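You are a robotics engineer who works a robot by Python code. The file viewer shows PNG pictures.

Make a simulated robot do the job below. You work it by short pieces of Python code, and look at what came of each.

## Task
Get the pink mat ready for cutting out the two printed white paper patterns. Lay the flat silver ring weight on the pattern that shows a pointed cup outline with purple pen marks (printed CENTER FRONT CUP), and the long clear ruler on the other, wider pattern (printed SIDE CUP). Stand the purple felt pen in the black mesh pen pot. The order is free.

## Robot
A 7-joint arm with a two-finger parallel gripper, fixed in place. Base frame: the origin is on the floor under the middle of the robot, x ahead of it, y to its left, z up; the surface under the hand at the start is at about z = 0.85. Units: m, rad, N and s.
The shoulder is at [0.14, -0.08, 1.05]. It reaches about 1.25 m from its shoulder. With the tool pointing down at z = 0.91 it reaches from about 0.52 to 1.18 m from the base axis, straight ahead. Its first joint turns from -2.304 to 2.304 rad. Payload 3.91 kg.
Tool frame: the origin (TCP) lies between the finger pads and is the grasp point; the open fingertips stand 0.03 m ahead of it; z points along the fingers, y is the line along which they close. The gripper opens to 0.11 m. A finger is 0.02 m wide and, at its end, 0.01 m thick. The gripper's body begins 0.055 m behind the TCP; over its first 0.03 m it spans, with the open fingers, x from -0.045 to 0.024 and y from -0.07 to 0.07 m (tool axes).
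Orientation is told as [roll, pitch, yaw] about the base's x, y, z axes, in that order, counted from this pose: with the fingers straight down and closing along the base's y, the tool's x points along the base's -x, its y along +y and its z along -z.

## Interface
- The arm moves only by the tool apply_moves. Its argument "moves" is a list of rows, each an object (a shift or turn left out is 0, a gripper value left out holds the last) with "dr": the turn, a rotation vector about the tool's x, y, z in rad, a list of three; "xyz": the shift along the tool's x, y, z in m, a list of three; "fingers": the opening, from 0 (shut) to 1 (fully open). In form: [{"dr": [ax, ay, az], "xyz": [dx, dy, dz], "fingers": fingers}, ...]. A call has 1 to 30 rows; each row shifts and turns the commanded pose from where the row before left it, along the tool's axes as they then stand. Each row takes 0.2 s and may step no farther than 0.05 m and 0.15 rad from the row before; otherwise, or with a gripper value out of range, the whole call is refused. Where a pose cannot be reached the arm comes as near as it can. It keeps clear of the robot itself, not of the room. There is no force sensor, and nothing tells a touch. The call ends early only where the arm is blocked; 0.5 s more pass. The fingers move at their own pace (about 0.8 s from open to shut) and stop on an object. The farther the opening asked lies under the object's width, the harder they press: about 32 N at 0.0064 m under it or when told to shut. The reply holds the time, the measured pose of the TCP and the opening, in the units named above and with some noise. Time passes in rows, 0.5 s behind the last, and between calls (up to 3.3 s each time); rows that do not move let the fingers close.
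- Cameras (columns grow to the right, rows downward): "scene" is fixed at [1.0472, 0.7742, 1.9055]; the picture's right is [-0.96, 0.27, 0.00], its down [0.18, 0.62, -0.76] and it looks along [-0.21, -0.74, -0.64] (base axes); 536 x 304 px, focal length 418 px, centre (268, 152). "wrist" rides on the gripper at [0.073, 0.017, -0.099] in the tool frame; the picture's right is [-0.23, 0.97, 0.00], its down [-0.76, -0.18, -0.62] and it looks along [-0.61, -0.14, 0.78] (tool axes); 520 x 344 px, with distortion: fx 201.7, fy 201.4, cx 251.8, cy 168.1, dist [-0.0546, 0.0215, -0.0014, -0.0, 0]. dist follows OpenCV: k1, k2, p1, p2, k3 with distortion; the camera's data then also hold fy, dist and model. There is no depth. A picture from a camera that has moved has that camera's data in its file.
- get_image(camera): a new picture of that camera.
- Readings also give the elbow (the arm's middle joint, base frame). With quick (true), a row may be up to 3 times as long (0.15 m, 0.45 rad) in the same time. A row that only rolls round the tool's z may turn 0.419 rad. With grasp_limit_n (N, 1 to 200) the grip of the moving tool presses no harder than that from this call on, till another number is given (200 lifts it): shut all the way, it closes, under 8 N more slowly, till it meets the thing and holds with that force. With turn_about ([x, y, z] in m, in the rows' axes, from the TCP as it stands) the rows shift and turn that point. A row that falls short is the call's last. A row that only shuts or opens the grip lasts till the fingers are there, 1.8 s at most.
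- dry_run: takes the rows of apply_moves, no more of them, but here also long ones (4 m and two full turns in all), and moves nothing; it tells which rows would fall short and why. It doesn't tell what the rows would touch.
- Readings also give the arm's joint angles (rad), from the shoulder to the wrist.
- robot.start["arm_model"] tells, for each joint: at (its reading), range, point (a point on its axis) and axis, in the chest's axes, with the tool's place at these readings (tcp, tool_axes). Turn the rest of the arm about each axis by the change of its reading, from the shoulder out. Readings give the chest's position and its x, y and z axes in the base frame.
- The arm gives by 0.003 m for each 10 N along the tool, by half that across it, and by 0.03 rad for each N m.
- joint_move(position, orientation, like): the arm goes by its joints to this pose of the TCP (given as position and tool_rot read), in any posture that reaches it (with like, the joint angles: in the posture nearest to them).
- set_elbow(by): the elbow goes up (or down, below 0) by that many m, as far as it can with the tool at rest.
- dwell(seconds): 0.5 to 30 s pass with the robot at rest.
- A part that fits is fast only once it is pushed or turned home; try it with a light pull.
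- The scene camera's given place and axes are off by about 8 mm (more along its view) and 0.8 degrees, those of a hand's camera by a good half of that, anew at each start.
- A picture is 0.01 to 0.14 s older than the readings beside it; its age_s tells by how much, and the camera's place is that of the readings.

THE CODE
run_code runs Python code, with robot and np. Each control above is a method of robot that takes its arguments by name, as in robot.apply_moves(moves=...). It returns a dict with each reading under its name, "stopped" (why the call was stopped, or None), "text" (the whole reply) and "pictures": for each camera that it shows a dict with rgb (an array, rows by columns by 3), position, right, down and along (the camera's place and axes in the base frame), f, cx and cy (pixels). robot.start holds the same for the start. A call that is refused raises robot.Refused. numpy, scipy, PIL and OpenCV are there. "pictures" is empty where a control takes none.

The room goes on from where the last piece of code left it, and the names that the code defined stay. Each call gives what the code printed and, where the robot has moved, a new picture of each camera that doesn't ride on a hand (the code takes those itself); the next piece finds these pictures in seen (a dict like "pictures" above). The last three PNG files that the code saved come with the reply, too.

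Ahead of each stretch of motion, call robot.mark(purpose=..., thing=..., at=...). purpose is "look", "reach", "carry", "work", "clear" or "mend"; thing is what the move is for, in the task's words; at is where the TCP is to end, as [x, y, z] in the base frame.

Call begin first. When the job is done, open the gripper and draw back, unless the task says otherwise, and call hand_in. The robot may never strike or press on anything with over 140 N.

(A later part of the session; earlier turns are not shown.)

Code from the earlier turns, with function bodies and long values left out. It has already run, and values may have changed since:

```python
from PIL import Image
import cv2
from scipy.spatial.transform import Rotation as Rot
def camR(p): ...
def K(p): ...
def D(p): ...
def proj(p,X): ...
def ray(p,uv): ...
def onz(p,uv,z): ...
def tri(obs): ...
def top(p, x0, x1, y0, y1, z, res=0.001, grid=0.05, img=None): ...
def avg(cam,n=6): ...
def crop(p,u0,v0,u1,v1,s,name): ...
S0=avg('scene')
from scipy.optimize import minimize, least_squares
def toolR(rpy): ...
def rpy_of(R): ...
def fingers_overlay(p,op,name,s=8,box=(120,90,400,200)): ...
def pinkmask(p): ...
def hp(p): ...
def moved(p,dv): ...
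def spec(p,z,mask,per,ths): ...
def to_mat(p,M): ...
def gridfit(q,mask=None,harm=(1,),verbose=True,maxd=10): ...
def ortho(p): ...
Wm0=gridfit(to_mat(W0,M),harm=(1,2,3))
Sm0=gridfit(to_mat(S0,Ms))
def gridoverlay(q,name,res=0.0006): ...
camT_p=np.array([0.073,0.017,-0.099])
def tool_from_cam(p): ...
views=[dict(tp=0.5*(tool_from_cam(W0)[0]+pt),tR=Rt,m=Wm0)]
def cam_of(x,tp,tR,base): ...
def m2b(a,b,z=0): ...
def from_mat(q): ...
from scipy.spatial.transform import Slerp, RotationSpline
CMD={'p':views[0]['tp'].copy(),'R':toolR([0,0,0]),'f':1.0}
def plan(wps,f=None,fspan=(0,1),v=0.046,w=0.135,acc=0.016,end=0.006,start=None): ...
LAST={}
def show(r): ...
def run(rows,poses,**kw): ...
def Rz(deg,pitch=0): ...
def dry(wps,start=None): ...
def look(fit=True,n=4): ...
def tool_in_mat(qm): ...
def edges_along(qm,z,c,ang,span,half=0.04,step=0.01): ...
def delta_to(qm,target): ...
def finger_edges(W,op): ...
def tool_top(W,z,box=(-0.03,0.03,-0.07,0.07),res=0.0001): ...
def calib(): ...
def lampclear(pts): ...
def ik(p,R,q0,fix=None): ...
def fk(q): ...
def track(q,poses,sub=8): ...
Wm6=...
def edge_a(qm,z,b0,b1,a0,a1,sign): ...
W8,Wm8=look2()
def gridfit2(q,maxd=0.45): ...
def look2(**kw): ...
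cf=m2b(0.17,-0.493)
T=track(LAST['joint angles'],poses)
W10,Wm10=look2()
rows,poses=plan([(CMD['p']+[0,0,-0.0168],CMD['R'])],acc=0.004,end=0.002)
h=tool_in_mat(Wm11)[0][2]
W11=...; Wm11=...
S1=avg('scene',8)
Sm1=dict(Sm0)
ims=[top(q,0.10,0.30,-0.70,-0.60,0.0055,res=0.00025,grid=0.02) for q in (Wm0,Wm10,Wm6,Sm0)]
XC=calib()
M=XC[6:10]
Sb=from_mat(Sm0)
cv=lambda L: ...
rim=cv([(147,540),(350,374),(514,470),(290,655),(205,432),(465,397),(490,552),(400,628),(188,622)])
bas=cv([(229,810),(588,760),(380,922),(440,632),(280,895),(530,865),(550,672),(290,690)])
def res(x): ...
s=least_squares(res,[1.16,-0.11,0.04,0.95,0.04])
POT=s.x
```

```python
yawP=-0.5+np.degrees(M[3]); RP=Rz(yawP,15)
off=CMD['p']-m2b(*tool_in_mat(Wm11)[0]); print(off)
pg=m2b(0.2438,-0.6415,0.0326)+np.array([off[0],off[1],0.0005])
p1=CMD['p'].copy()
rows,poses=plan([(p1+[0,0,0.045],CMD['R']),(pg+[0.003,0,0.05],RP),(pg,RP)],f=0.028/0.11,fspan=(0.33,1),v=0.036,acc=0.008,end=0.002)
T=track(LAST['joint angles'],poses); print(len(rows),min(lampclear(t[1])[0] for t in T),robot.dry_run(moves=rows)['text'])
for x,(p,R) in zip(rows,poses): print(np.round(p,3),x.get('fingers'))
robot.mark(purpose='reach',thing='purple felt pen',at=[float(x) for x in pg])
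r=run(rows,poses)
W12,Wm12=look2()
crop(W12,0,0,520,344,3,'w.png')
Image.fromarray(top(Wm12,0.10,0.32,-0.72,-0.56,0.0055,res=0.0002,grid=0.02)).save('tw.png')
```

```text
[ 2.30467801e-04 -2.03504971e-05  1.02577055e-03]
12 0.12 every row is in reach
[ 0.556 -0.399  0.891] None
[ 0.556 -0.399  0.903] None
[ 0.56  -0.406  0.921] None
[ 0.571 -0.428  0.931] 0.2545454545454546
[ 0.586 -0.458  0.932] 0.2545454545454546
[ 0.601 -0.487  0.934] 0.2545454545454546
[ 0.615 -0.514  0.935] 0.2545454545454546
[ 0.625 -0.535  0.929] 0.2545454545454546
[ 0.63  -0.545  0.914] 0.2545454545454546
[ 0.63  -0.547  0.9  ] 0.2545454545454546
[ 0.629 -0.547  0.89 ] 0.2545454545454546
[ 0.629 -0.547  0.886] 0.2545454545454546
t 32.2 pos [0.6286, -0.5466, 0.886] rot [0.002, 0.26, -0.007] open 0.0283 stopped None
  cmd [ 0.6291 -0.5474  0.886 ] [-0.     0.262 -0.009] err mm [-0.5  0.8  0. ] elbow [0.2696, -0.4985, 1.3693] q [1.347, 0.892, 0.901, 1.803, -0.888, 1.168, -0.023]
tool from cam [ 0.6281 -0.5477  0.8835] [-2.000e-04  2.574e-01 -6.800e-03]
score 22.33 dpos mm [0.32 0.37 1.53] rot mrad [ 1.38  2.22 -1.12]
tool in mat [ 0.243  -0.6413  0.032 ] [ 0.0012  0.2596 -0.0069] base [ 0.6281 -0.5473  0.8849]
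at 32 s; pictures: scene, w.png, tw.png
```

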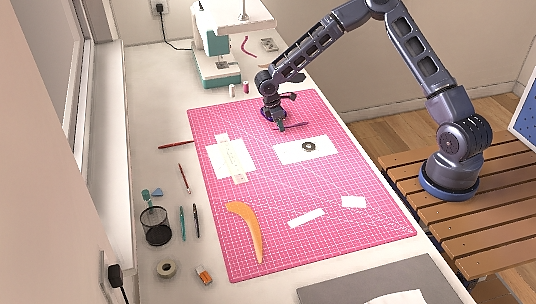

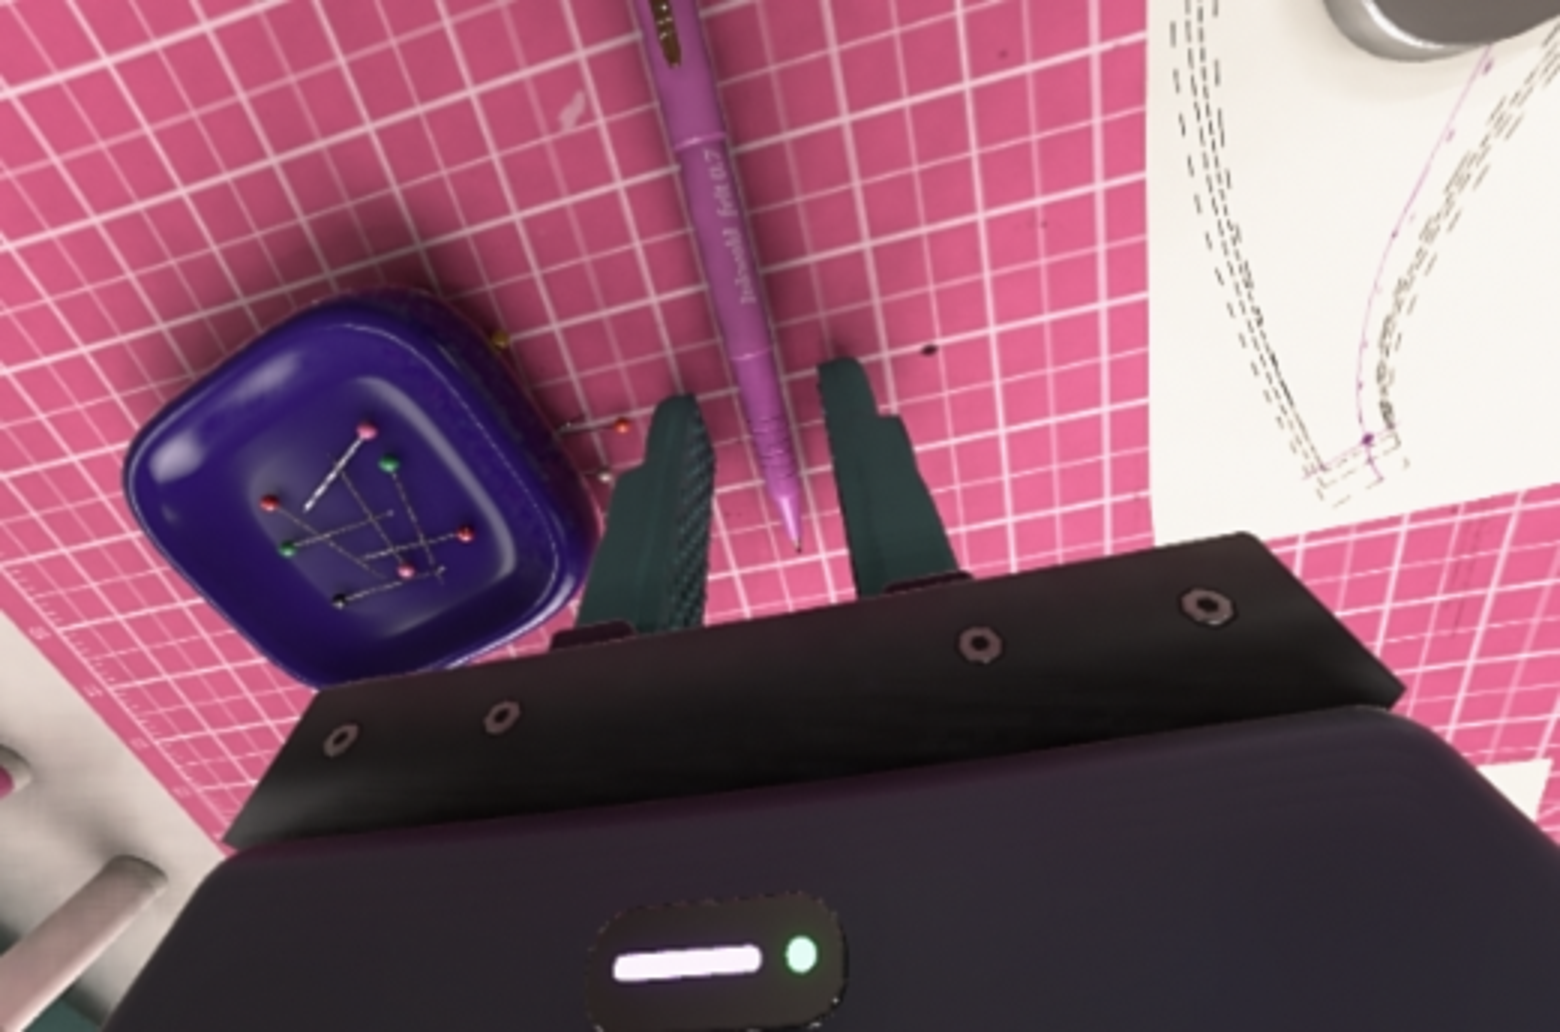

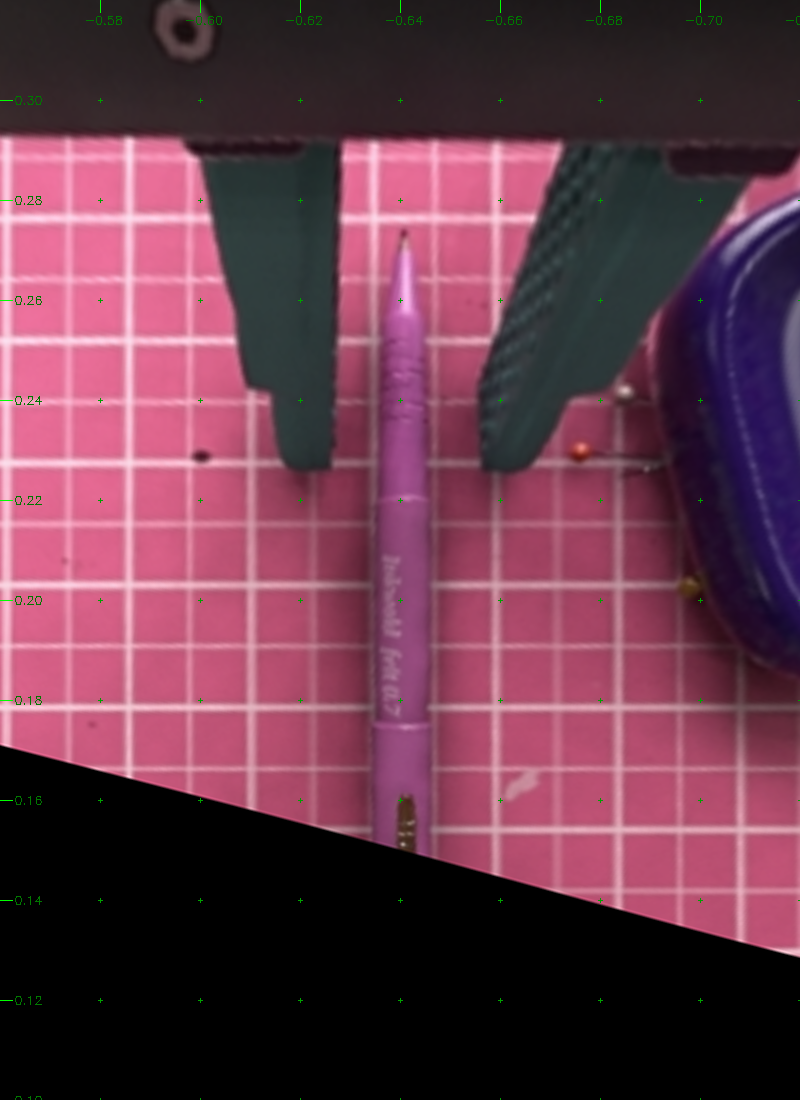

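```python
r=robot.apply_moves(moves=[{'fingers':0.0}],grasp_limit_n=18); CMD['f']=0; show(r)
W13,Wm13=look2()
crop(W13,0,0,520,344,3,'w.png')
tp13,tR13=tool_in_mat(Wm13)
penB=tR13.T@(np.array([0.1155,-0.6403,0.0056])-tp13); penT=tR13.T@(np.array([0.274,-0.6413,0.005])-tp13)
print('pen ends in tool',penB,penT)
RF=Rz(-3,-65)
bot=np.array([POT[0]+0.010,POT[1],0.8555])
pF=bot-RF@penB; print('final tcp',pF,'top',pF+RF@penT)
RH=Rz(-3,-70)
botH=np.array([POT[0]+0.002,POT[1],0.972]); pH=botH-RH@penB; print('hover',pH)
p2=CMD['p'].copy()
wps=[(p2+[0,0,0.05],CMD['R']),([0.80,-0.36,0.985],Rz(-2,-25)),([1.04,-0.165,1.105],Rz(-3,-62)),(pH,RH)]
rows,poses=plan(wps,v=0.042,acc=0.009,end=0.004)
T=track(LAST['joint angles'],poses); print(len(rows),robot.dry_run(moves=rows)['text'])
for (q,pts,e),(p,R) in zip(T,poses): print('  ',np.round(p,2),'penB',np.round(p+R@penB,3),np.round(q,2),np.round(pts[3],2),round(e,3),lampclear(pts)[0])
```

```text
t 33.6 pos [0.6288, -0.5465, 0.8846] rot [0.002, 0.26, -0.007] open 0.0078 stopped None
  cmd [ 0.6291 -0.5474  0.886 ] [-0.     0.262 -0.009] err mm [-0.3  0.9 -1.4] elbow [0.2709, -0.4968, 1.3693] q [1.346, 0.892, 0.899, 1.803, -0.888, 1.168, -0.023]
tool from cam [ 0.6291 -0.5481  0.8855] [-0.0006  0.2576 -0.0068]
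score 22.11 dpos mm [-0.32  1.16 -0.96] rot mrad [ 0.97  2.01 -1.41]
tool in mat [ 0.2434 -0.6409  0.0315] [ 0.0004  0.2596 -0.0073] base [ 0.6285 -0.5469  0.8844]
pen ends in tool [ 0.11695615 -0.00032048  0.05790854] [-0.03638921 -0.00015256  0.01779892]
final tcp [ 1.16804911 -0.12906191  0.98597148] top [ 1.19950799 -0.13086337  1.01142915]
hover [ 1.14870497 -0.12846739  1.10170872]
23 every row is in reach
   [ 0.63 -0.55  0.89] penB [ 0.501 -0.547  0.868] [ 1.35  0.88  0.91  1.8  -0.88  1.18 -0.03] [ 0.27 -0.5   1.37] 0.0 0.134
   [ 0.63 -0.55  0.91] penB [ 0.502 -0.545  0.884] [ 1.36  0.86  0.92  1.8  -0.86  1.19 -0.04] [ 0.27 -0.49  1.38] 0.0 0.126
   [ 0.64 -0.54  0.93] penB [ 0.511 -0.536  0.901] [ 1.37  0.83  0.95  1.8  -0.84  1.19 -0.04] [ 0.26 -0.48  1.39] 0.0 0.114
   [ 0.66 -0.52  0.94] penB [ 0.535 -0.514  0.904] [ 1.37  0.81  0.99  1.83 -0.83  1.12 -0.  ] [ 0.26 -0.48  1.4 ] 0.0 0.111
   [ 0.69 -0.49  0.95] penB [ 0.566 -0.484  0.898] [ 1.37  0.8   1.03  1.86 -0.83  1.01  0.05] [ 0.26 -0.47  1.41] 0.0 0.115
   [ 0.71 -0.46  0.96] penB [ 0.6   -0.455  0.893] [ 1.36  0.78  1.06  1.89 -0.84  0.91  0.12] [ 0.26 -0.46  1.42] 0.0 0.12
   [ 0.74 -0.43  0.97] penB [ 0.635 -0.425  0.889] [ 1.33  0.77  1.07  1.92 -0.87  0.79  0.19] [ 0.27 -0.45  1.42] 0.0 0.126
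   [ 0.77 -0.4   0.98] penB [ 0.671 -0.395  0.886] [ 1.3   0.74  1.07  1.95 -0.91  0.68  0.27] [ 0.28 -0.44  1.43] 0.0 0.133
   [ 0.79 -0.37  0.99] penB [ 0.708 -0.367  0.886] [ 1.25  0.72  1.05  1.96 -0.96  0.56  0.37] [ 0.29 -0.42  1.44] 0.0 0.137
   [ 0.82 -0.34  1.  ] penB [ 0.746 -0.341  0.891] [ 1.19  0.69  1.02  1.96 -1.01  0.46  0.47] [ 0.31 -0.4   1.45] 0.0 0.138
   [ 0.85 -0.32  1.01] penB [ 0.784 -0.316  0.898] [ 1.11  0.65  0.97  1.95 -1.07  0.37  0.58] [ 0.33 -0.38  1.46] 0.0 0.139
   [ 0.88 -0.29  1.03] penB [ 0.823 -0.293  0.908] [ 1.01  0.61  0.89  1.93 -1.15  0.29  0.7 ] [ 0.35 -0.34  1.47] 0.0 0.138
   [ 0.91 -0.27  1.04] penB [ 0.861 -0.269  0.919] [ 0.87  0.57  0.76  1.91 -1.25  0.19  0.88] [ 0.37 -0.3   1.49] 0.0 0.136
   [ 0.94 -0.25  1.05] penB [ 0.901 -0.246  0.93 ] [ 0.59  0.5   0.44  1.88 -1.49  0.04  1.24] [ 0.4  -0.23  1.5 ] 0.0 0.14
   [ 0.97 -0.22  1.07] penB [ 0.94  -0.222  0.942] [ 0.15  0.48 -0.06  1.85 -1.1  -0.16  1.02] [ 0.43 -0.13  1.51] 0.0 0.153
   [ 1.   -0.2   1.08] penB [ 0.98  -0.199  0.955] [-0.02  0.51 -0.23  1.81 -0.89 -0.22  0.89] [ 0.44 -0.09  1.5 ] 0.0 0.162
   [ 1.03 -0.18  1.1 ] penB [ 1.021 -0.177  0.965] [-0.13  0.55 -0.34  1.76 -0.74 -0.27  0.82] [ 0.46 -0.05  1.49] 0.0 0.17
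   [ 1.06 -0.16  1.1 ] penB [ 1.06  -0.161  0.971] [-0.2   0.61 -0.4   1.69 -0.64 -0.3   0.78] [ 0.48 -0.03  1.47] 0.0 0.178
   [ 1.09 -0.15  1.1 ] penB [ 1.094 -0.149  0.973] [-0.23  0.65 -0.44  1.63 -0.58 -0.32  0.76] [ 0.5  -0.02  1.45] 0.0 0.185
   [ 1.11 -0.14  1.1 ] penB [ 1.121 -0.141  0.973] [-0.25  0.7  -0.46  1.58 -0.53 -0.33  0.76] [ 0.51 -0.01  1.44] 0.0 0.192
   [ 1.13 -0.13  1.1 ] penB [ 1.142 -0.136  0.972] [-0.26  0.73 -0.47  1.54 -0.51 -0.33  0.75] [ 0.52 -0.    1.43] 0.0 0.197
   [ 1.14 -0.13  1.1 ] penB [ 1.156 -0.132  0.972] [-0.26  0.75 -0.48  1.5  -0.49 -0.34  0.75] [0.53 0.   1.42] 0.0 0.202
   [ 1.15 -0.13  1.1 ] penB [ 1.163 -0.13   0.972] [-0.27  0.76 -0.49  1.49 -0.48 -0.34  0.75] [0.53 0.01 1.41] 0.0 0.204
at 34 s; pictures: scene, w.png
```

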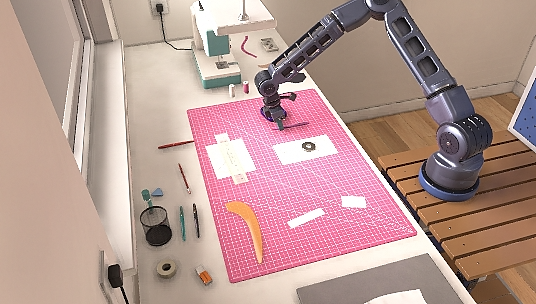

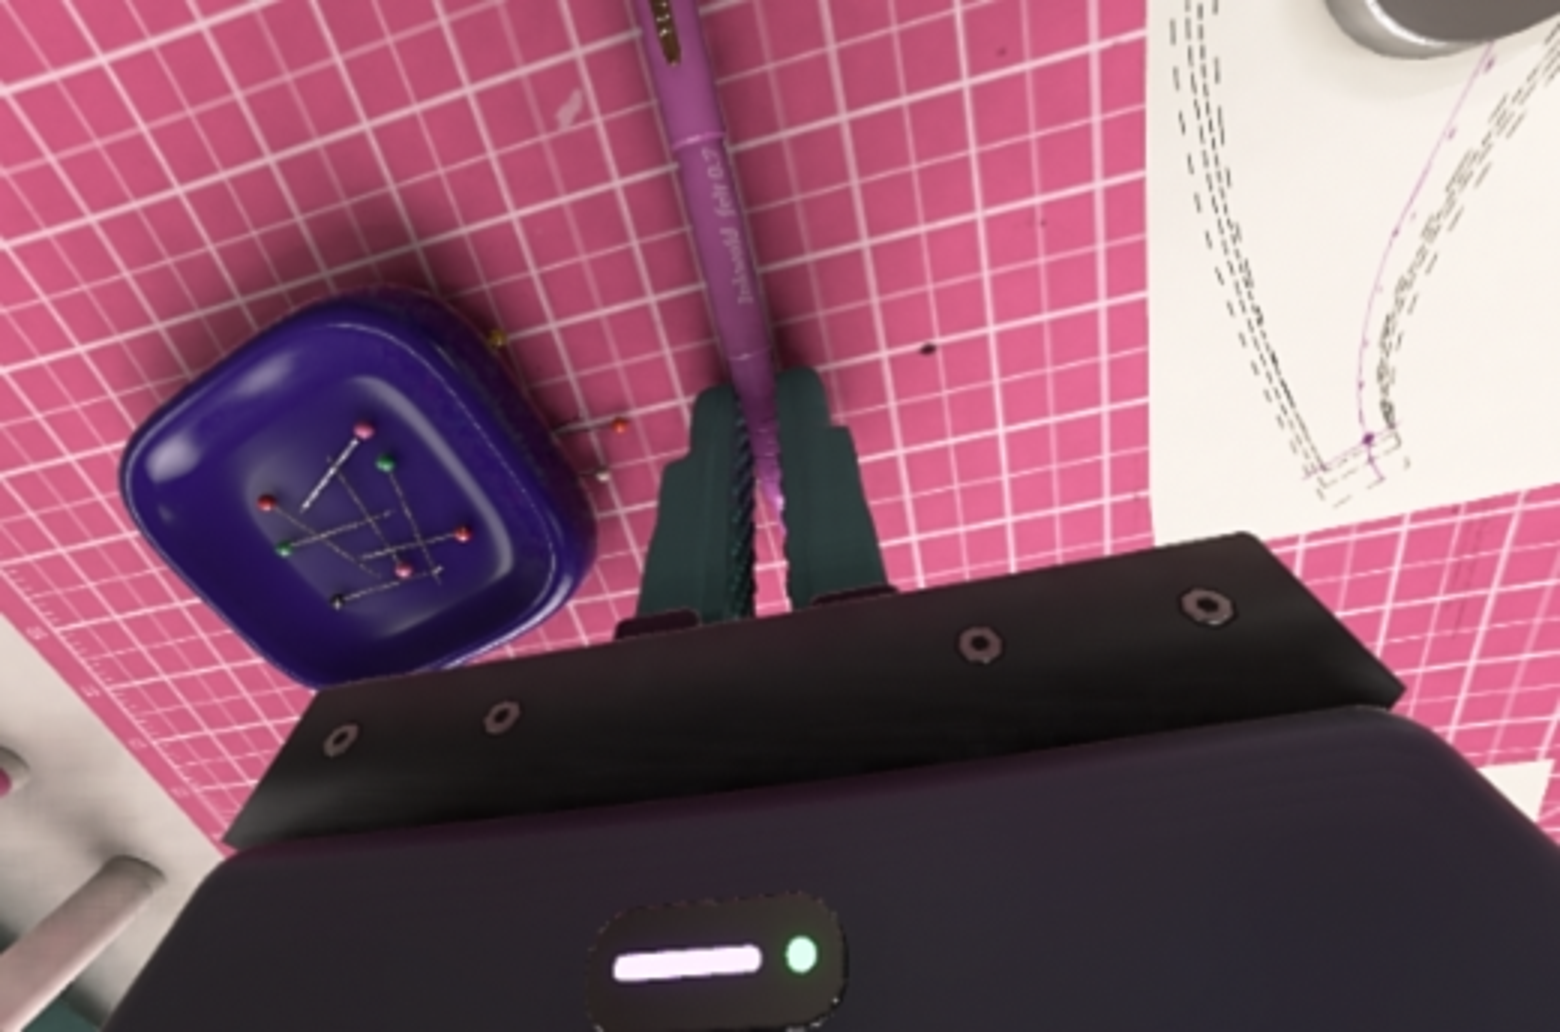

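```python
YF=-22; hd=np.array([np.cos(np.radians(YF)),np.sin(np.radians(YF)),0])
RF=Rz(YF,-65); bot=np.array([POT[0],POT[1],0.8555])+0.010*hd
pF=bot-RF@penB
RH=Rz(YF,-65); botH=np.array([POT[0],POT[1],0.972])+0.004*hd; pH=botH-RH@penB; print('hover',pH,'final',pF)
wps=[(p2+[0,0,0.06],CMD['R']),([0.80,-0.36,1.005],Rz(-10,-24)),([1.05,-0.165,1.11],Rz(-20,-60)),(pH,RH)]
rows,poses=plan(wps,v=0.04,acc=0.009,end=0.004)
T=track(LAST['joint angles'],poses); dr_=robot.dry_run(moves=rows)['text']; print(len(rows),dr_)
Q=np.array([t[0] for t in T]); lc=min(lampclear(t[1])[0] for t in T)
print('q6 min',Q[:,5].min(),'maxdq',abs(np.diff(Q,axis=0)).max(),'lamp',lc,'qend',np.round(Q[-1],2),'pen low',[round((p+R@penB)[2],3) for p,R in poses])
if dr_.startswith('every') and lc>0.095 and abs(np.diff(Q,axis=0)).max()<0.35:
    robot.mark(purpose='carry',thing='purple felt pen',at=[float(x) for x in pF])
    r=run(rows,poses)
    W14=look(); S2=avg('scene',6); Sb=from_mat(Sm0); Sb['rgb']=S2['rgb']
    def overlay(p,pts,box,s,name):
        u0,v0,u1,v1=box
        im=np.array(Image.fromarray(p['rgb'][v0:v1,u0:u1]).resize(((u1-u0)*s,(v1-v0)*s),Image.BICUBIC))
        for X,c in pts:
            for uv in proj(p,X): cv2.circle(im,(int((uv[0]-u0+.5)*s),int((uv[1]-v0+.5)*s)),2,c,-1)
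        Image.fromarray(im).save(name)
    an=np.linspace(0,2*np.pi,24,endpoint=False)
    rimP=np.c_[POT[0]+POT[2]*np.cos(an),POT[1]+POT[2]*np.sin(an),np.full(24,POT[3])]
    penP=np.array([W14['tp']+W14['tR']@x for x in(penB,penT)])
    overlay(Sb,[(rimP,(0,255,0)),(penP,(255,255,0))],(120,140,240,260),9,'c.png')
    overlay(W14,[(rimP,(0,255,0))],(0,0,520,344),3,'w.png')
```

```text
hover [ 1.16207941 -0.12959865  1.10247148] final [ 1.16764251 -0.13184629  0.98597148]
24 every row is in reach
q6 min 0.3294151788811989 maxdq 0.22324201438810132 lamp 0.104 qend [ 0.32  0.83  0.58  1.37 -1.96  0.64  1.81] pen low [np.float64(0.868), np.float64(0.885), np.float64(0.905), np.float64(0.916), np.float64(0.913), np.float64(0.91), np.float64(0.907), np.float64(0.905), np.float64(0.905), np.float64(0.908), np.float64(0.913), np.float64(0.92), np.float64(0.927), np.float64(0.936), np.float64(0.944), np.float64(0.954), np.float64(0.964), np.float64(0.972), np.float64(0.975), np.float64(0.976), np.float64(0.974), np.float64(0.973), np.float64(0.972), np.float64(0.972)]
t 39.0 pos [1.1621, -0.1306, 1.1026] rot [0.003, -1.13, -0.391] open 0.0078 stopped None
  cmd [ 1.1621 -0.1296  1.1025] [ 0.    -1.134 -0.384] err mm [ 0.  -1.   0.1] elbow [0.551, -0.1934, 1.3899] q [0.332, 0.831, 0.597, 1.374, -1.958, 0.649, 1.806]
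tool from cam [ 1.1612 -0.1314  1.1018] [-0.0025 -1.1314 -0.3849]
at 39 s; pictures: scene, c.png, w.png
```

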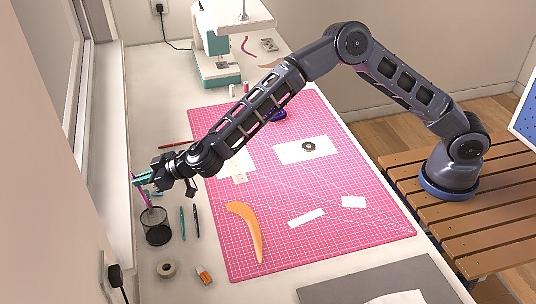

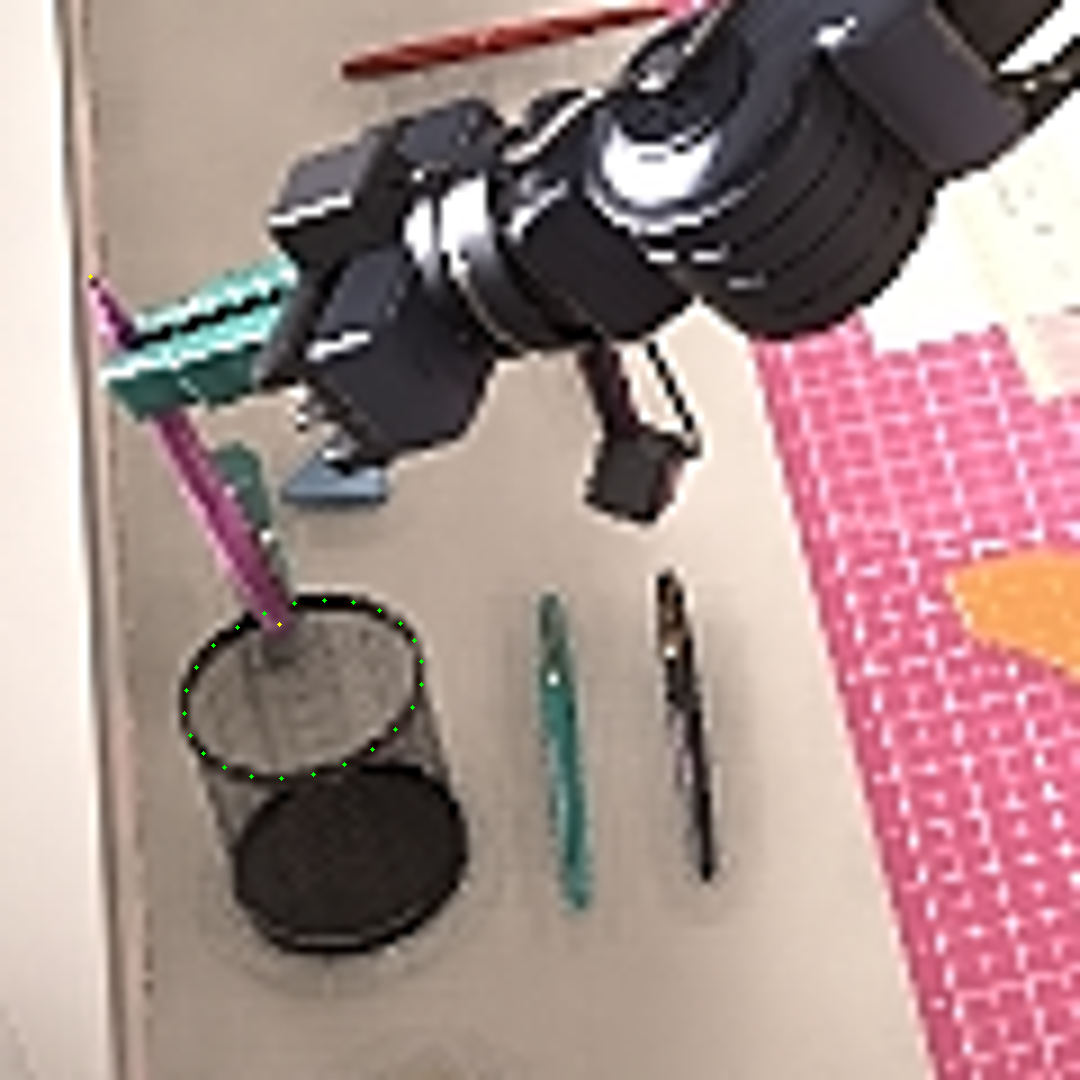

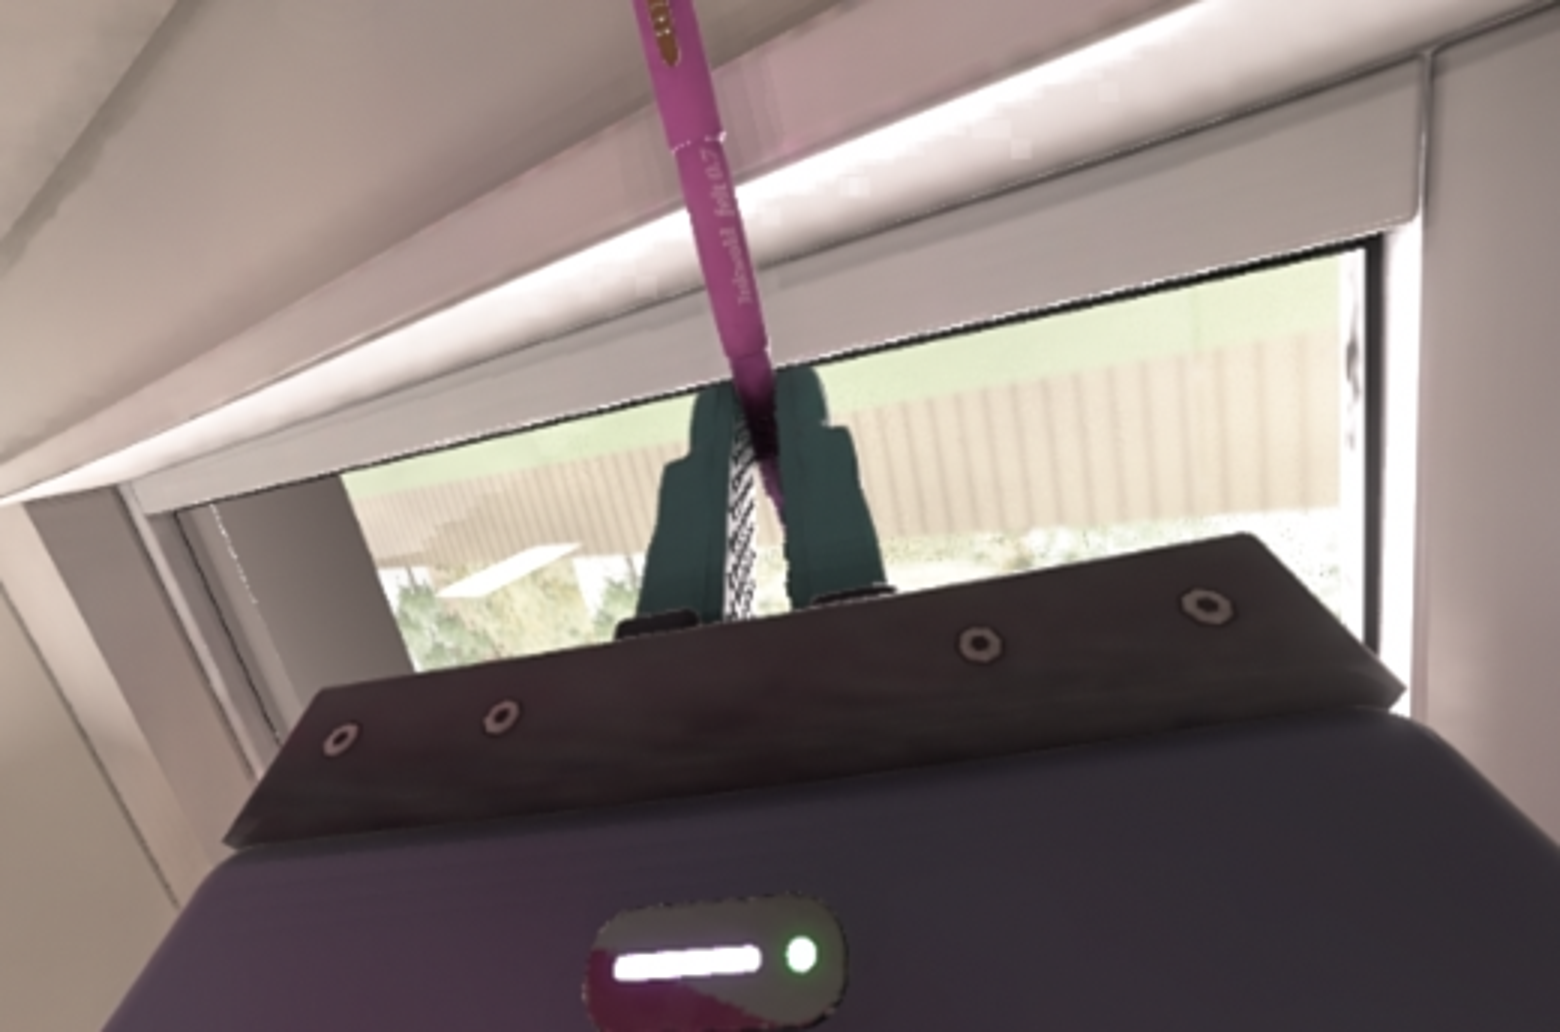

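```python
def line_xz(p,uv):
    d=ray(p,uv); return [(p['position'][[0,2]],x[[0,2]]) for x in d]
def inter(l1,l2):
    t=np.linalg.solve(np.array([l1[1],-l2[1]]).T,l2[0]-l1[0]); return l1[0]+t[0]*l1[1]
topW=line_xz(W14,np.array([(745,180),(1150,8),(300,375)])/3-0.33); botW=line_xz(W14,np.array([(725,62),(600,125),(300,285)])/3-0.33)
cs=lambda L:np.array(L)/9+[120,140]-0.5
topS=line_xz(Sb,cs([(72,250),(100,800)])); botS=line_xz(Sb,cs([(98,250),(128,800)]))
for a in topW: print('sill top edge x,z',[np.round(inter(a,b),3) for b in topS])
for a in botW: print('sill low edge x,z',[np.round(inter(a,b),3) for b in botS])
print('finger corners final',[np.round(pF+RF@[x,y,0.03],3) for x in(-.01,.01) for y in(-.022,.022)],'pen top',np.round(pF+RF@penT,3))
print('body corners',[np.round(pF+RF@[x,y,-0.055],3) for x in(-.045,.024) for y in(-.07,.07)])
```

```text
sill top edge x,z [array([1.213, 1.029]), array([1.214, 1.029])]
sill top edge x,z [array([1.213, 1.027]), array([1.214, 1.027])]
sill top edge x,z [array([1.212, 1.031]), array([1.214, 1.031])]
sill low edge x,z [array([1.209, 1.002]), array([1.211, 1.001])]
sill low edge x,z [array([1.209, 1.001]), array([1.211, 1.   ])]
sill low edge x,z [array([1.209, 0.997]), array([1.211, 0.996])]
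finger corners final [array([ 1.189, -0.164,  0.982]), array([ 1.205, -0.123,  0.982]), array([ 1.181, -0.161,  0.964]), array([ 1.197, -0.12 ,  0.964])] pen top [ 1.197 -0.144  1.011]
body corners [array([ 1.113, -0.185,  1.05 ]), array([ 1.165, -0.055,  1.05 ]), array([ 1.086, -0.174,  0.987]), array([ 1.138, -0.044,  0.987])]
at 39 s; pictures: none, as the robot has not moved
```

```python
ax=(penT-penB)/np.linalg.norm(penT-penB)
Rv=Rz(YF,-75); print('pen axis upright',np.round(Rv@ax,3))
side=np.array([hd[1],-hd[0],0])   # to the right of the approach
RF=Rot.from_rotvec(np.radians(15)*hd).as_matrix()@Rv; print('pen axis',np.round(RF@ax,3),'side',side)
bot=np.array([POT[0],POT[1],0.8565])-0.004*side; pF=bot-RF@penB
Rmid=Slerp([0,1],Rot.from_matrix([CMD['R'],RF]))(0.65).as_matrix()
pM=np.array([POT[0],POT[1],0.905])-0.002*side-Rmid@penB
rows,poses=plan([(pM,Rmid),(pF,RF)],v=0.03,w=0.1,acc=0.005,end=0.002)
T=track(LAST['joint angles'],poses); dr_=robot.dry_run(moves=rows)['text']; print(len(rows),dr_)
okk=True
for (q,pts,e),(p,R) in zip(T,poses):
    B=p+R@penB; A=R@ax; rimx=B+A*(POT[3]-B[2])/A[2]; rr=np.linalg.norm(rimx[:2]-POT[:2])
    xm=max([(p+R@[x,y,0.03])[0] for x in(-.01,.01) for y in(-.015,.015)]+[(p+R@penT)[0]])
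    print(np.round(p,3),'end',np.round(B,3),'off centre at rim',round(rr,3),'xmax',round(xm,3),'cam',np.round(p+R@camT_p,3),np.round(q,2))
    okk&=rr<0.026 and xm<1.197
print('open finger low',min((pF+RF@[0.01,y,z])[2] for y,z in((.035,.03),(-.035,.03),(.045,.01),(-.045,.01))),'body',[np.round(pF+RF@[x,y,-0.055],3).tolist() for x in(-.045,.024) for y in(-.07,.07)])
if okk and dr_.startswith('every'):
    robot.mark(purpose='carry',thing='purple felt pen',at=[float(x) for x in pF])
    r=run(rows,poses)
    W15=look(); S2=avg('scene',6); Sb['rgb']=S2['rgb']
    penP=np.array([W15['tp']+W15['tR']@x for x in(penB,penT)]); print(penP)
    overlay(Sb,[(rimP,(0,255,0)),(penP,(255,255,0))],(120,150,240,270),9,'c.png')
    overlay(W15,[(rimP,(0,255,0))],(0,0,520,344),3,'w.png')
```

```text
pen axis upright [ 0.006 -0.001  1.   ]
pen axis [-0.091 -0.241  0.966] side [-0.37460659 -0.92718385  0.        ]
11 every row is in reach
[ 1.161 -0.13   1.099] end [ 1.165 -0.131  0.968] off centre at rim 0.001 xmax 1.196 cam [ 1.056 -0.069  1.074] [ 0.33  0.83  0.6   1.38 -1.99  0.65  1.84]
[ 1.158 -0.131  1.091] end [ 1.164 -0.13   0.961] off centre at rim 0.001 xmax 1.193 cam [ 1.053 -0.07   1.065] [ 0.34  0.83  0.6   1.4  -2.04  0.65  1.91]
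[ 1.154 -0.133  1.079] end [ 1.164 -0.13   0.949] off centre at rim 0.002 xmax 1.189 cam [ 1.05  -0.071  1.051] [ 0.36  0.84  0.61  1.43 -2.12  0.66  2.01]
[ 1.148 -0.136  1.063] end [ 1.163 -0.129  0.934] off centre at rim 0.003 xmax 1.183 cam [ 1.046 -0.072  1.033] [ 0.38  0.86  0.62  1.46 -2.23  0.68  2.13]
[ 1.142 -0.139  1.044] end [ 1.163 -0.128  0.915] off centre at rim 0.004 xmax 1.177 cam [ 1.041 -0.074  1.011] [ 0.4   0.88  0.65  1.5  -2.34  0.72  2.26]
[ 1.137 -0.141  1.026] end [ 1.162 -0.127  0.899] off centre at rim 0.006 xmax 1.172 cam [ 1.038 -0.075  0.991] [ 0.42  0.9   0.66  1.53 -2.44  0.75  2.35]
[ 1.133 -0.143  1.011] end [ 1.162 -0.127  0.885] off centre at rim 0.01 xmax 1.168 cam [ 1.035 -0.076  0.975] [ 0.44  0.93  0.68  1.55 -2.5   0.79  2.42]
[ 1.13  -0.145  0.999] end [ 1.162 -0.126  0.874] off centre at rim 0.013 xmax 1.165 cam [ 1.033 -0.077  0.962] [ 0.45  0.94  0.69  1.56 -2.56  0.81  2.47]
[ 1.128 -0.146  0.99 ] end [ 1.162 -0.126  0.865] off centre at rim 0.016 xmax 1.163 cam [ 1.032 -0.077  0.952] [ 0.45  0.96  0.69  1.57 -2.59  0.83  2.51]
[ 1.127 -0.146  0.983] end [ 1.163 -0.126  0.86 ] off centre at rim 0.018 xmax 1.162 cam [ 1.031 -0.078  0.945] [ 0.46  0.97  0.7   1.57 -2.61  0.85  2.53]
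[ 1.126 -0.147  0.98 ] end [ 1.163 -0.126  0.856] off centre at rim 0.019 xmax 1.161 cam [ 1.031 -0.078  0.941] [ 0.46  0.97  0.7   1.57 -2.63  0.85  2.54]
open finger low 0.954292864022249 body [[1.057, -0.208, 1.018], [1.108, -0.082, 1.054], [1.047, -0.185, 0.953], [1.098, -0.06, 0.99]]
t 41.7 pos [1.1279, -0.1481, 0.9787] rot [0.801, -1.204, -1.149] open 0.0078 stopped None
  cmd [ 1.1265 -0.1466  0.9802] [ 0.803 -1.203 -1.152] err mm [ 1.4 -1.5 -1.5] elbow [0.5735, -0.2602, 1.3222] q [0.457, 0.977, 0.691, 1.571, -2.628, 0.848, 2.55]
tool from cam [ 1.1274 -0.1466  0.9789] [ 0.8039 -1.204  -1.1541]
[[ 1.16359428 -0.12591307  0.85525091]
 [ 1.14898445 -0.16397754  1.0084216 ]]
at 42 s; pictures: scene, c.png, w.png
```

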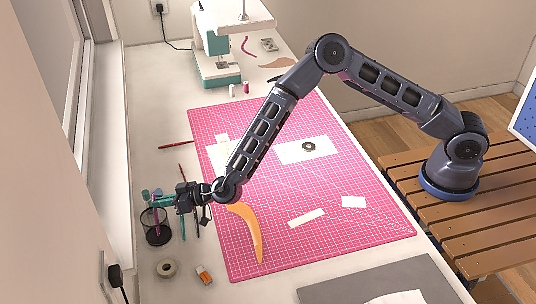

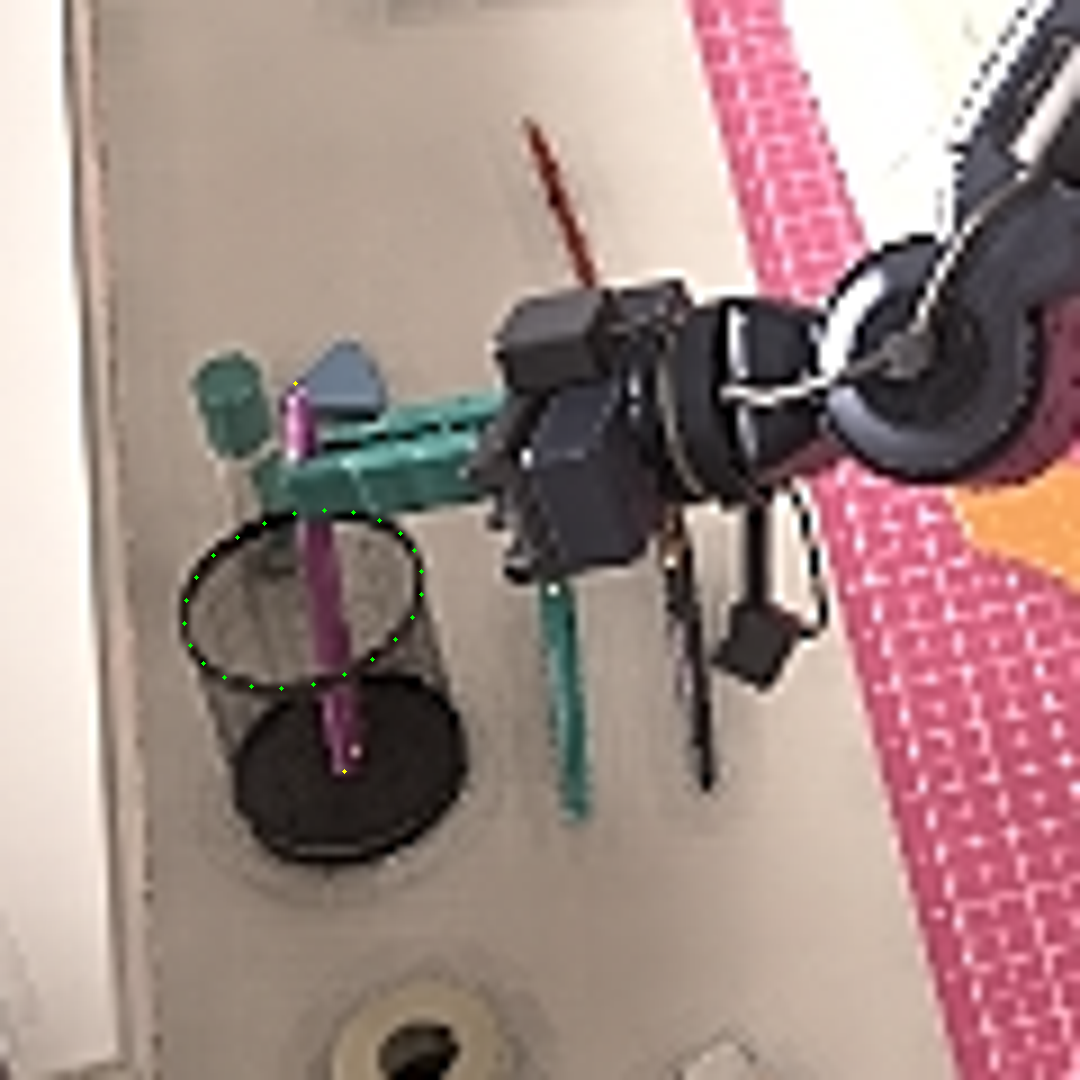

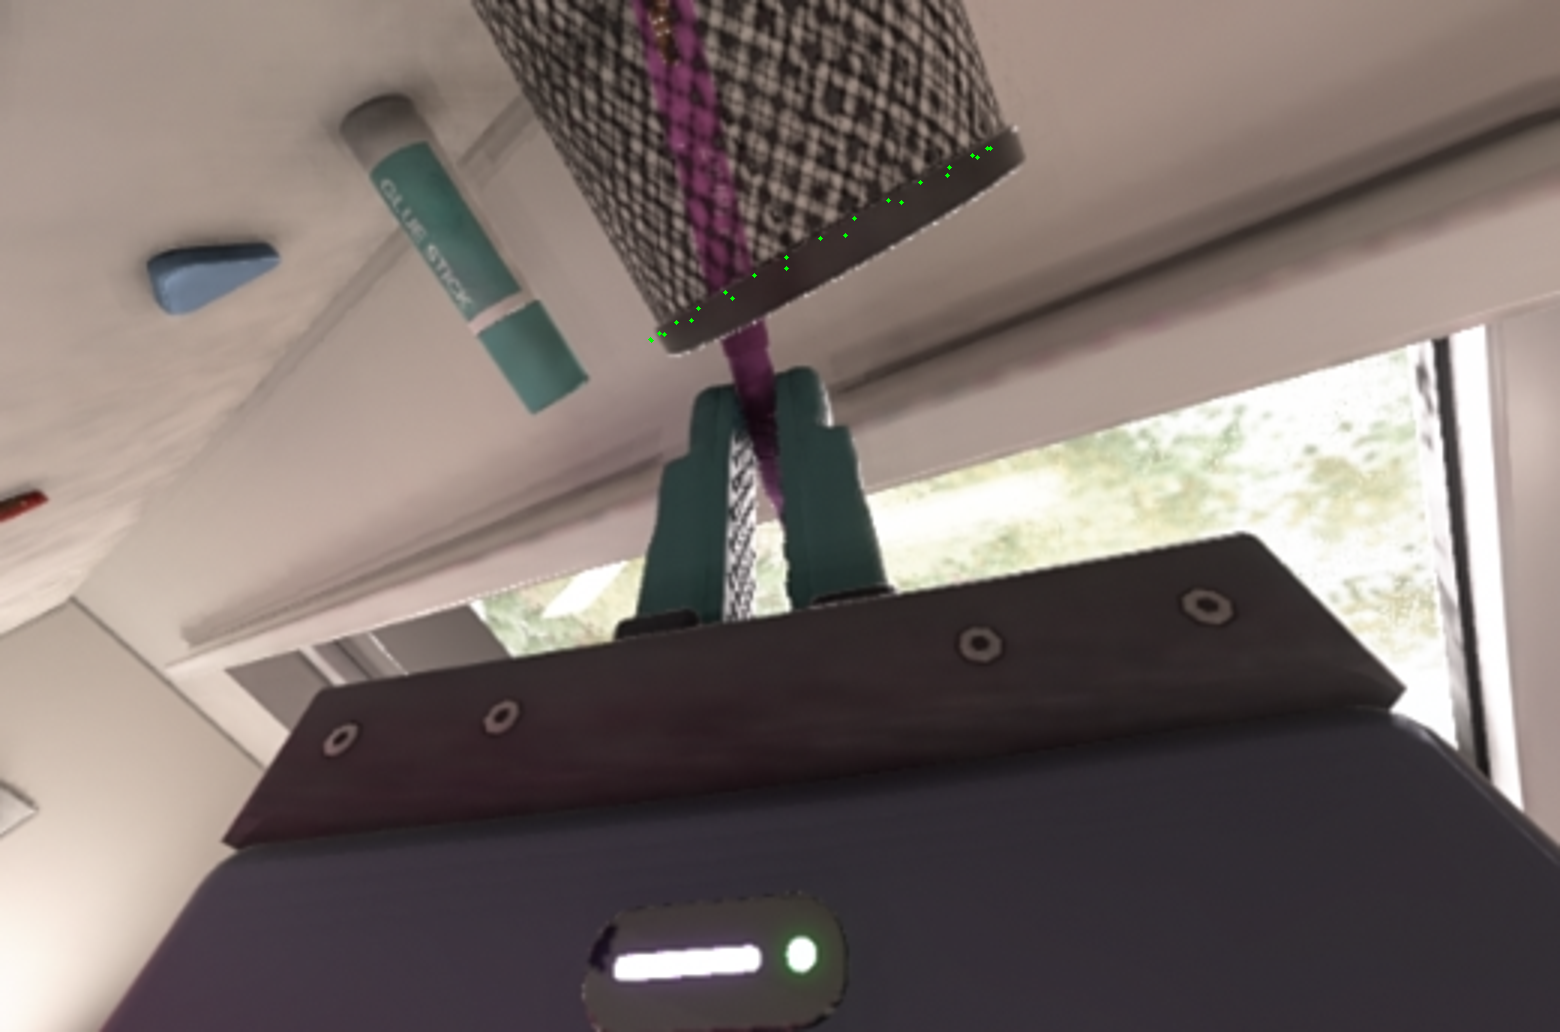

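```python
robot.mark(purpose='clear',thing='purple felt pen',at=[float(x) for x in CMD['p']])
r=robot.apply_moves(moves=[{'fingers':0.052/0.11}]); CMD['f']=0.052/0.11; show(r)
W16=look(); S2=avg('scene',6); Sb['rgb']=S2['rgb']
overlay(Sb,[(rimP,(0,255,0))],(120,150,240,270),9,'c.png')
overlay(W16,[],(0,0,520,344),3,'w.png')
```

```text
t 42.6 pos [1.1275, -0.1479, 0.9788] rot [0.801, -1.204, -1.149] open 0.0515 stopped None
  cmd [ 1.1265 -0.1466  0.9802] [ 0.803 -1.203 -1.152] err mm [ 1.  -1.3 -1.4] elbow [0.5715, -0.2583, 1.3253] q [0.457, 0.976, 0.691, 1.573, -2.628, 0.848, 2.55]
tool from cam [ 1.127  -0.1464  0.979 ] [ 0.8028 -1.2038 -1.1531]
at 43 s; pictures: scene, c.png, w.png
```

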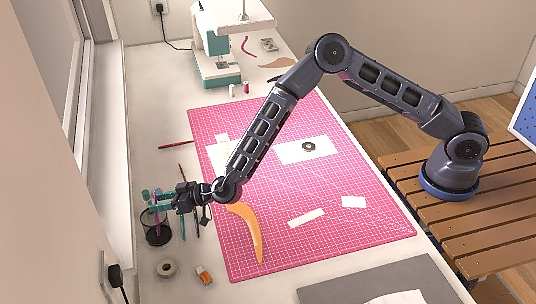

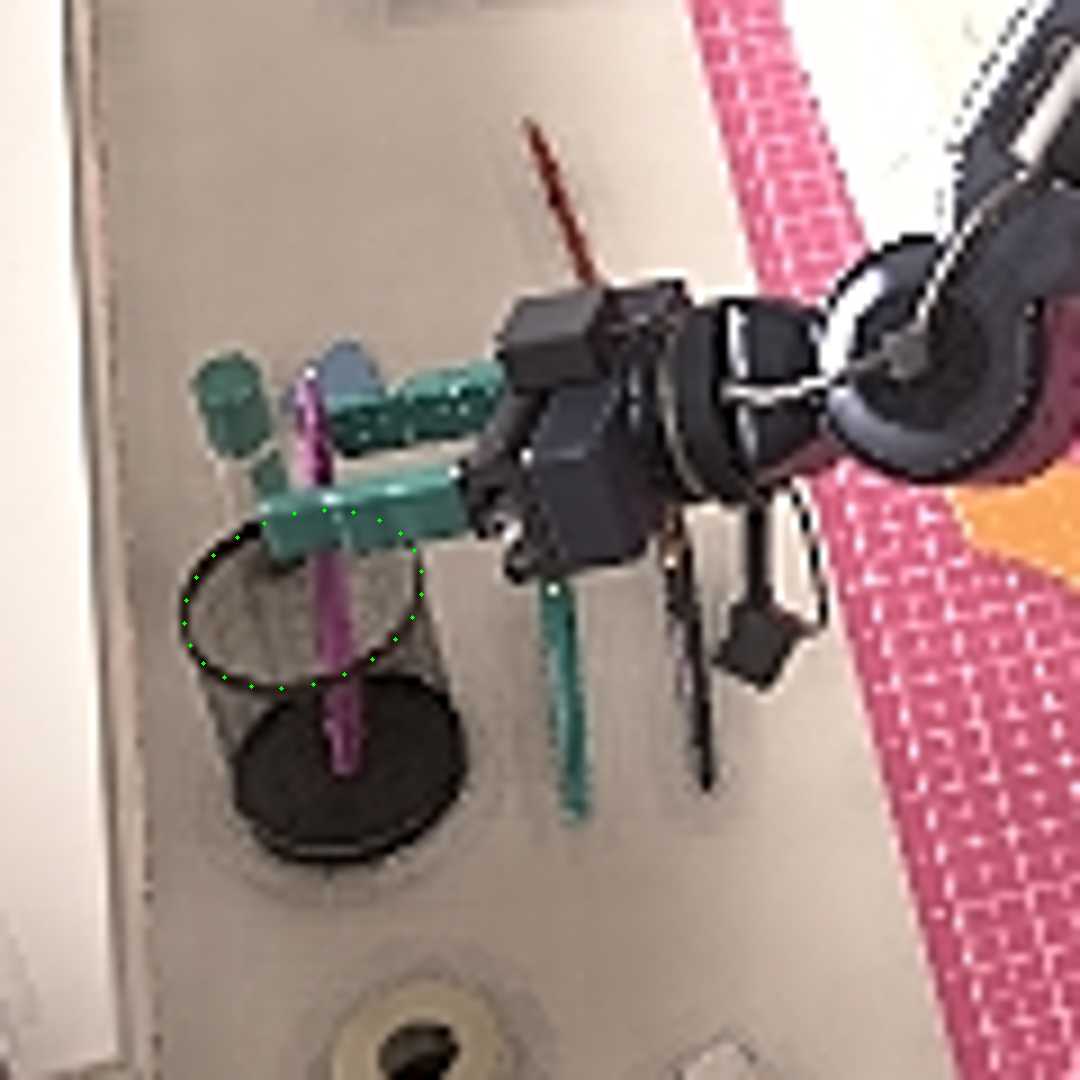

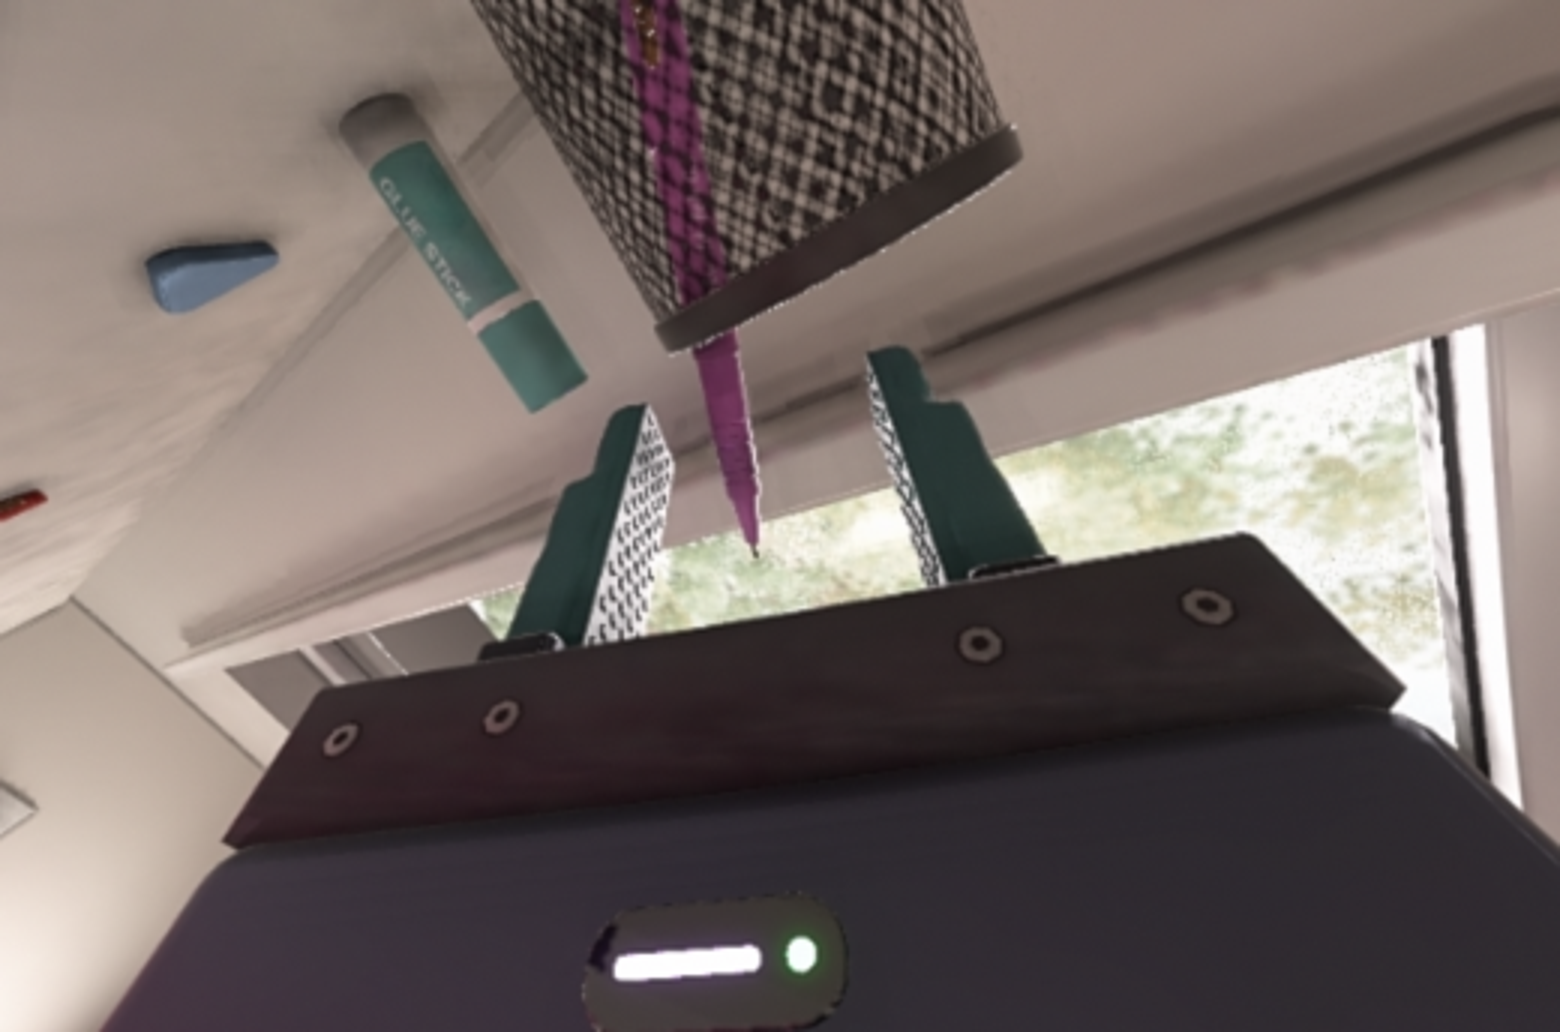

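```python
p3=CMD['p'].copy(); pe=np.array([0.98,-0.07,1.09]); Re=Rz(-20,-58)
rows,poses=plan([(p3-CMD['R'][:,2]*0.08,CMD['R']),(pe,Re)],f=1.0,fspan=(0.5,1),v=0.038,acc=0.008,end=0.003)
T=track(LAST['joint angles'],poses); dr_=robot.dry_run(moves=rows)['text']; lc=min(lampclear(t[1])[0] for t in T)
print(len(rows),dr_,lc,np.round(T[-1][0],2))
if dr_.startswith('every') and lc>0.11:
    robot.mark(purpose='clear',thing='purple felt pen',at=pe.tolist())
    r=run(rows,poses)
W17=look(); S3=avg('scene',8); Sb['rgb']=S3['rgb']
Image.fromarray(np.hstack([np.array(Image.fromarray(S['rgb'][0:300,120:420]).resize((900,900),Image.BICUBIC)) for S in (S0,S3)])).save('c.png')
overlay(W17,[],(0,0,520,344),3,'w.png')
Image.fromarray(top(Sb,0.35,1.25,-0.85,0.15,0.853,res=0.0009)).save('ts.png')
```

```text
11 every row is in reach 0.166 [ 0.42  0.57  0.69  1.85 -1.95  0.69  2.  ]
t 45.4 pos [0.979, -0.0715, 1.0884] rot [0.009, -1.009, -0.359] open 0.1101 stopped None
  cmd [ 0.98 -0.07  1.09] [-0.    -1.012 -0.349] err mm [-1.  -1.5 -1.6] elbow [0.4454, -0.1919, 1.4873] q [0.428, 0.574, 0.695, 1.855, -1.958, 0.684, 2.009]
tool from cam [ 0.9796 -0.0718  1.0891] [ 0.0047 -1.013  -0.3564]
at 45 s; pictures: scene, c.png, w.png, ts.png
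```

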